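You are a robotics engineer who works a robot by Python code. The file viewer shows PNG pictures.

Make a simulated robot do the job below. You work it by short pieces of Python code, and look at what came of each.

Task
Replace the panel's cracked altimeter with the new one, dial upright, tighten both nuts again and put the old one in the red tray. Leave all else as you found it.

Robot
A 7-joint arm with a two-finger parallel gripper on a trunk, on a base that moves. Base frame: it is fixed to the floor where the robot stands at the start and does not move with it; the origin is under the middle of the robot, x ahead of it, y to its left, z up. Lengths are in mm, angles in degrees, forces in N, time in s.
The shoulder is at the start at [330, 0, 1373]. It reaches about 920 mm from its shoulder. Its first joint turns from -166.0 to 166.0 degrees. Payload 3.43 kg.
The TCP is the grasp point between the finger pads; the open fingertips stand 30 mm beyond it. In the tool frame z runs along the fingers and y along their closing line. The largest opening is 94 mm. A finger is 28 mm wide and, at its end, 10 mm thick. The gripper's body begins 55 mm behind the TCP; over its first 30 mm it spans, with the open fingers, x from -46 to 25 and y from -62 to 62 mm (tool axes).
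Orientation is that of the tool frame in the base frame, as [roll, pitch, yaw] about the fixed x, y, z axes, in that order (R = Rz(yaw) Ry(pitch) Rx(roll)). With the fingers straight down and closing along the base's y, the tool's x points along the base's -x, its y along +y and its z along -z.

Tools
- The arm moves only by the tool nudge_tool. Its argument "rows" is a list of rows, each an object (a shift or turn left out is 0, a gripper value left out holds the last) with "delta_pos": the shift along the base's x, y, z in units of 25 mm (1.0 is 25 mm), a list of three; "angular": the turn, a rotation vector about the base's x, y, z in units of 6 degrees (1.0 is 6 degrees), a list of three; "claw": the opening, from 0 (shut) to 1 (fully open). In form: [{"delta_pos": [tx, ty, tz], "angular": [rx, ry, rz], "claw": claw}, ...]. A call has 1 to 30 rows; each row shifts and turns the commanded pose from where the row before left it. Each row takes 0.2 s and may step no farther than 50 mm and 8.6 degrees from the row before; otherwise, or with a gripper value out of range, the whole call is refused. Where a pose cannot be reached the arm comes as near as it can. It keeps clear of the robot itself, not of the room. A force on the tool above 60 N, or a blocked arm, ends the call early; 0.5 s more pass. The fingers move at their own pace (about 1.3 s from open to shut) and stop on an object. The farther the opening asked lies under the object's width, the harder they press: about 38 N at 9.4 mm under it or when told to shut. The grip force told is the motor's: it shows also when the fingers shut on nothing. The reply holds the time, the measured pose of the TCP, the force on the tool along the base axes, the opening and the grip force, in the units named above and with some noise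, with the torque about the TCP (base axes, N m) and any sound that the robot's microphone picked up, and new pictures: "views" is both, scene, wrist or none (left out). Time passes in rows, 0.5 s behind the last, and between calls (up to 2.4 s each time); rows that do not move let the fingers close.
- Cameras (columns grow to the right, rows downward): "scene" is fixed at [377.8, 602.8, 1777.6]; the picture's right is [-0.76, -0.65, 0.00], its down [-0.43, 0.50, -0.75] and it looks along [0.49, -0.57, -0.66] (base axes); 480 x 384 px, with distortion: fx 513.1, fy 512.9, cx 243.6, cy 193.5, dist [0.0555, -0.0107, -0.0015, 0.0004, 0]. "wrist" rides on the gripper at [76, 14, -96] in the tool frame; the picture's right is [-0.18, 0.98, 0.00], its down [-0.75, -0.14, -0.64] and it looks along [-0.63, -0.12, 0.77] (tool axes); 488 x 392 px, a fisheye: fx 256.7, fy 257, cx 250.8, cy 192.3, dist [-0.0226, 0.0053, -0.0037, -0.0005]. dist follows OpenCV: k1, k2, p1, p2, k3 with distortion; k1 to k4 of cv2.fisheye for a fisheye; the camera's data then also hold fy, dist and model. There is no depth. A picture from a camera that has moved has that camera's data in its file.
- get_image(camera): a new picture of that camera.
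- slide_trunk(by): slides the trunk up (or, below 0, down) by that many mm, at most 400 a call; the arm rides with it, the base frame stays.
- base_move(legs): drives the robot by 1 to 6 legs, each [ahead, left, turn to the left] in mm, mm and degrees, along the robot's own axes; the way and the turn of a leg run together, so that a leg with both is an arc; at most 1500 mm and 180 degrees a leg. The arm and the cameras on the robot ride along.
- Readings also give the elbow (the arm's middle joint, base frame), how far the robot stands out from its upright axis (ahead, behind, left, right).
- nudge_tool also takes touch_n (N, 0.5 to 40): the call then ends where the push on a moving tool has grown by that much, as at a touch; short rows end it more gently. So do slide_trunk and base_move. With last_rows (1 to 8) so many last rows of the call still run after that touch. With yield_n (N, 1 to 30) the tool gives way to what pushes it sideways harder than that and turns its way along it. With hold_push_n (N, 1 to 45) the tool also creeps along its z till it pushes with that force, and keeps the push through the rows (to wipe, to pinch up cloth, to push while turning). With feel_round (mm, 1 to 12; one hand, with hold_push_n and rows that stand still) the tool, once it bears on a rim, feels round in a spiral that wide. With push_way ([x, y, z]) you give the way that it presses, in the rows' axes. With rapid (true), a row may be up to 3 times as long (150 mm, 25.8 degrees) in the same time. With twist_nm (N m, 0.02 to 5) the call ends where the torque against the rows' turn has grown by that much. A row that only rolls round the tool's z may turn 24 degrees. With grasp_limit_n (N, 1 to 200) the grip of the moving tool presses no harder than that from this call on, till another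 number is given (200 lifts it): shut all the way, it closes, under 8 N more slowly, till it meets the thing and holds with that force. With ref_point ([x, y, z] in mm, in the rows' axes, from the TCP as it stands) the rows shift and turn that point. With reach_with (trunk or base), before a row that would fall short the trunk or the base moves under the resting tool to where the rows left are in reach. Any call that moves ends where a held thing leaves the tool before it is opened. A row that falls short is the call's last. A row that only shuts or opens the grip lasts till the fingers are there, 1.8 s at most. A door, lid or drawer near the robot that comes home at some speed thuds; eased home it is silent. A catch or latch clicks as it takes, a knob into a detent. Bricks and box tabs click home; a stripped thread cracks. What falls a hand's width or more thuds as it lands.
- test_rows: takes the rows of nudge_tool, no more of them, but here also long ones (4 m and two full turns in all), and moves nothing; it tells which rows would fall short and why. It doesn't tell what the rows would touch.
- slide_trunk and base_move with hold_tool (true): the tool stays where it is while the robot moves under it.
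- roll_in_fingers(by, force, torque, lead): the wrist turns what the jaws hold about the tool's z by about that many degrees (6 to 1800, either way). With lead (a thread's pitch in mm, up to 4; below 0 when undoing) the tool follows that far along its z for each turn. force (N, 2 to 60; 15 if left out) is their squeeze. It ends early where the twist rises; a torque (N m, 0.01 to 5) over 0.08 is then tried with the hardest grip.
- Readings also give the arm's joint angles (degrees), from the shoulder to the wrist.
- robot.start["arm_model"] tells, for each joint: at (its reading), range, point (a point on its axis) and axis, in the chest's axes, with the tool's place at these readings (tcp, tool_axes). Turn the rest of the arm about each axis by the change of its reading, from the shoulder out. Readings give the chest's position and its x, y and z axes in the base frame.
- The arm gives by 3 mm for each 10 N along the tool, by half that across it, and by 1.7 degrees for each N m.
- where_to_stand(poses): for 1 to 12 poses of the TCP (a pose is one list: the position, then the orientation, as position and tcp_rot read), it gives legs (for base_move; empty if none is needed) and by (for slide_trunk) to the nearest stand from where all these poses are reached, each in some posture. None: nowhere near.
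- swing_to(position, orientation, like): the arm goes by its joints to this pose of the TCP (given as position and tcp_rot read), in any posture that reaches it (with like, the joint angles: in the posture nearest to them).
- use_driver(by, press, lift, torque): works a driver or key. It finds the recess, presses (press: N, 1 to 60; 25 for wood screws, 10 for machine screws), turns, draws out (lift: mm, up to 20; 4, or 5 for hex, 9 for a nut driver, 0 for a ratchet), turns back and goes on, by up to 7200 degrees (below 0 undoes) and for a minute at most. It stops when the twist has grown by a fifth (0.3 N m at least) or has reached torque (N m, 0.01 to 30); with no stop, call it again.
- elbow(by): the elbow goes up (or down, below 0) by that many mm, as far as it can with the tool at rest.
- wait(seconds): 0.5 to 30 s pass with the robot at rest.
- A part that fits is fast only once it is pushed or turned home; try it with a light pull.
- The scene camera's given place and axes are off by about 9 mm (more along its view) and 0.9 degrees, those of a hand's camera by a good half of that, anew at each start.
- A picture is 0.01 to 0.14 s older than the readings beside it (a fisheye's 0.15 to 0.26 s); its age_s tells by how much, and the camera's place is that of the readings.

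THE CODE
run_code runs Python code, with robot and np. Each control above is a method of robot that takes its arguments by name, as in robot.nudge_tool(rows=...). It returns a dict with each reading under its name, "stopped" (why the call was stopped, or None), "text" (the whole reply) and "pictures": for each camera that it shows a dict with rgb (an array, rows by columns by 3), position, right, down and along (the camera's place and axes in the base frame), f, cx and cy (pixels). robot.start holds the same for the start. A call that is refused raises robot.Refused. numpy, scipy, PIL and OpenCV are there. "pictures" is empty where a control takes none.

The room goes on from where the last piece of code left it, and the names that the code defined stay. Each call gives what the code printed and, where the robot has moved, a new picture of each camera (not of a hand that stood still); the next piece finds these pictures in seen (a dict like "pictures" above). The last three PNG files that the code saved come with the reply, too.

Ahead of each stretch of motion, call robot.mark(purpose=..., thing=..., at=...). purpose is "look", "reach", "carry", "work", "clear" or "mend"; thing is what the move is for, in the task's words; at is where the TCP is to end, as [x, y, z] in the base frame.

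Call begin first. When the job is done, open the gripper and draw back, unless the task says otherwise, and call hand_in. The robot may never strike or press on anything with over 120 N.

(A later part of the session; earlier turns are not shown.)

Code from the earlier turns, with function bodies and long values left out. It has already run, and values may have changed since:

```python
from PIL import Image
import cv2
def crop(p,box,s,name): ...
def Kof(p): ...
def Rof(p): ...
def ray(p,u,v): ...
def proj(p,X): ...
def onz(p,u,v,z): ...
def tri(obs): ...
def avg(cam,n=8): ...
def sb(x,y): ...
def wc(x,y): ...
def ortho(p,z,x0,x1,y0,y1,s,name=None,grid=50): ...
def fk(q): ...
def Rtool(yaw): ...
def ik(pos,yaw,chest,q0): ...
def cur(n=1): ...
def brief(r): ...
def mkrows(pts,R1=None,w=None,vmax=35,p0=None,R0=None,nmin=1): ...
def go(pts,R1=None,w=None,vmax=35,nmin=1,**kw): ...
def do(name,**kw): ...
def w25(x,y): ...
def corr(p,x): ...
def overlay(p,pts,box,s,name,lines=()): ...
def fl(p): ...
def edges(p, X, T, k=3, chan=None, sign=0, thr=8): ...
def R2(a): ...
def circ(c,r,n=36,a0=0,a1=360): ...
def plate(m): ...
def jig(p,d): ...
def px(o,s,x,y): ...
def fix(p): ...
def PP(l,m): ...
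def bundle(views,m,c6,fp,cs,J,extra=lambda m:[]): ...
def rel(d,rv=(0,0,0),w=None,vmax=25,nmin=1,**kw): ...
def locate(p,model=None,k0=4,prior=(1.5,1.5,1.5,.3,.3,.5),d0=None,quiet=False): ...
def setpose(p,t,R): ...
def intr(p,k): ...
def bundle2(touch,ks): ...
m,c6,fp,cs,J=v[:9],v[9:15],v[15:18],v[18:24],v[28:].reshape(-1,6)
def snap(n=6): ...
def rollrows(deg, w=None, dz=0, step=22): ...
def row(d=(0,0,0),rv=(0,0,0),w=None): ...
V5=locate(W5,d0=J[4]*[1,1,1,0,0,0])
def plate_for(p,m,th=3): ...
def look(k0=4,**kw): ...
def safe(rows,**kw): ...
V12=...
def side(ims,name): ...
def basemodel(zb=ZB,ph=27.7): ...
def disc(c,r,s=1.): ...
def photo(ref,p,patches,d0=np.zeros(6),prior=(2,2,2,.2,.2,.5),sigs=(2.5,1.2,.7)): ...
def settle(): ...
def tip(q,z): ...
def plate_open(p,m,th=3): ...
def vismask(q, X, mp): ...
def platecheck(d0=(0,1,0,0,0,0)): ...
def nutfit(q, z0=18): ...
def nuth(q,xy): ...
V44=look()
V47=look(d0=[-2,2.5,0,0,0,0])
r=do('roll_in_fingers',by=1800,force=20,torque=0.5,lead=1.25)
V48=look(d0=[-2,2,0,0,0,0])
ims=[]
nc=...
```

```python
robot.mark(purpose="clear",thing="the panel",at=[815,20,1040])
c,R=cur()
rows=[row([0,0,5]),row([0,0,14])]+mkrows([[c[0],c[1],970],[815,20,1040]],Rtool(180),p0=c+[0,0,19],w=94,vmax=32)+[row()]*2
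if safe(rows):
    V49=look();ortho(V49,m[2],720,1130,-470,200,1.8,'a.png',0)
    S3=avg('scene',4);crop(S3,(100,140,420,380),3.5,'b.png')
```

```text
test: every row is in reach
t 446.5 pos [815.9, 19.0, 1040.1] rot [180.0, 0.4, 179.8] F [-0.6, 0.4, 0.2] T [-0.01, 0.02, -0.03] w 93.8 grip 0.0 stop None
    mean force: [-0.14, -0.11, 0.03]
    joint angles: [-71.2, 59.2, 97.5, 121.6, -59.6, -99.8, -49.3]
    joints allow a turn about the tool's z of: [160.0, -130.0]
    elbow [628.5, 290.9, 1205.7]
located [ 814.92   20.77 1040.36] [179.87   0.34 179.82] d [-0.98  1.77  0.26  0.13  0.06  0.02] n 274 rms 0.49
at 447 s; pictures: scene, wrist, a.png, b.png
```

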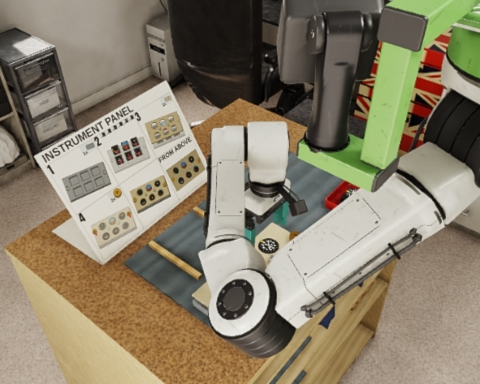

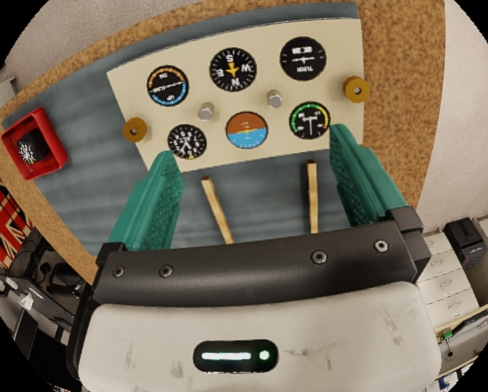

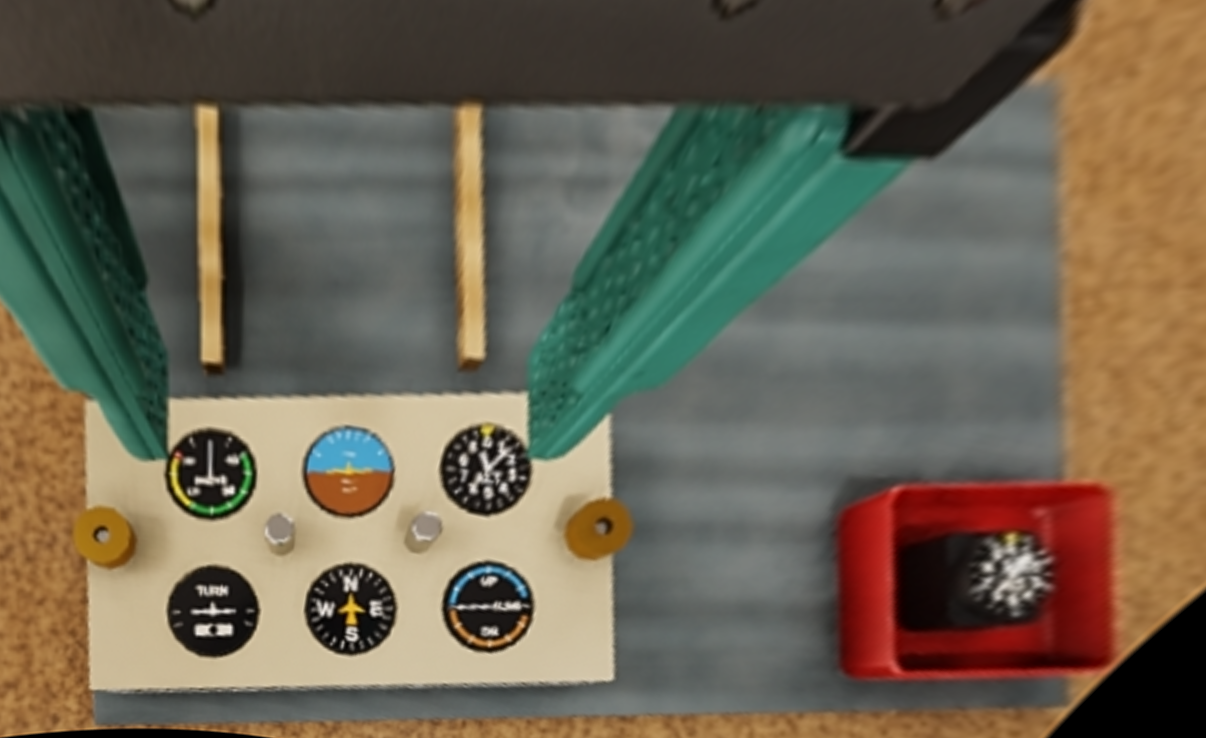

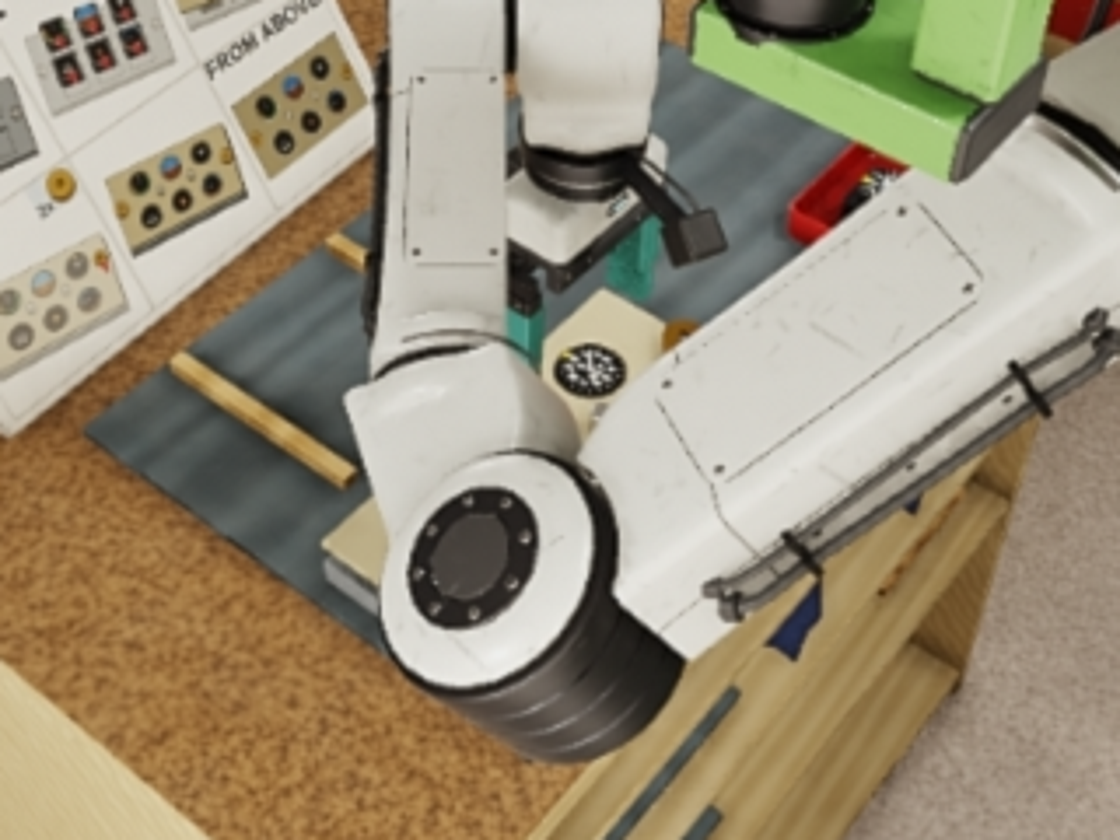

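Request:
hand_in()

```text
Handed in.
```

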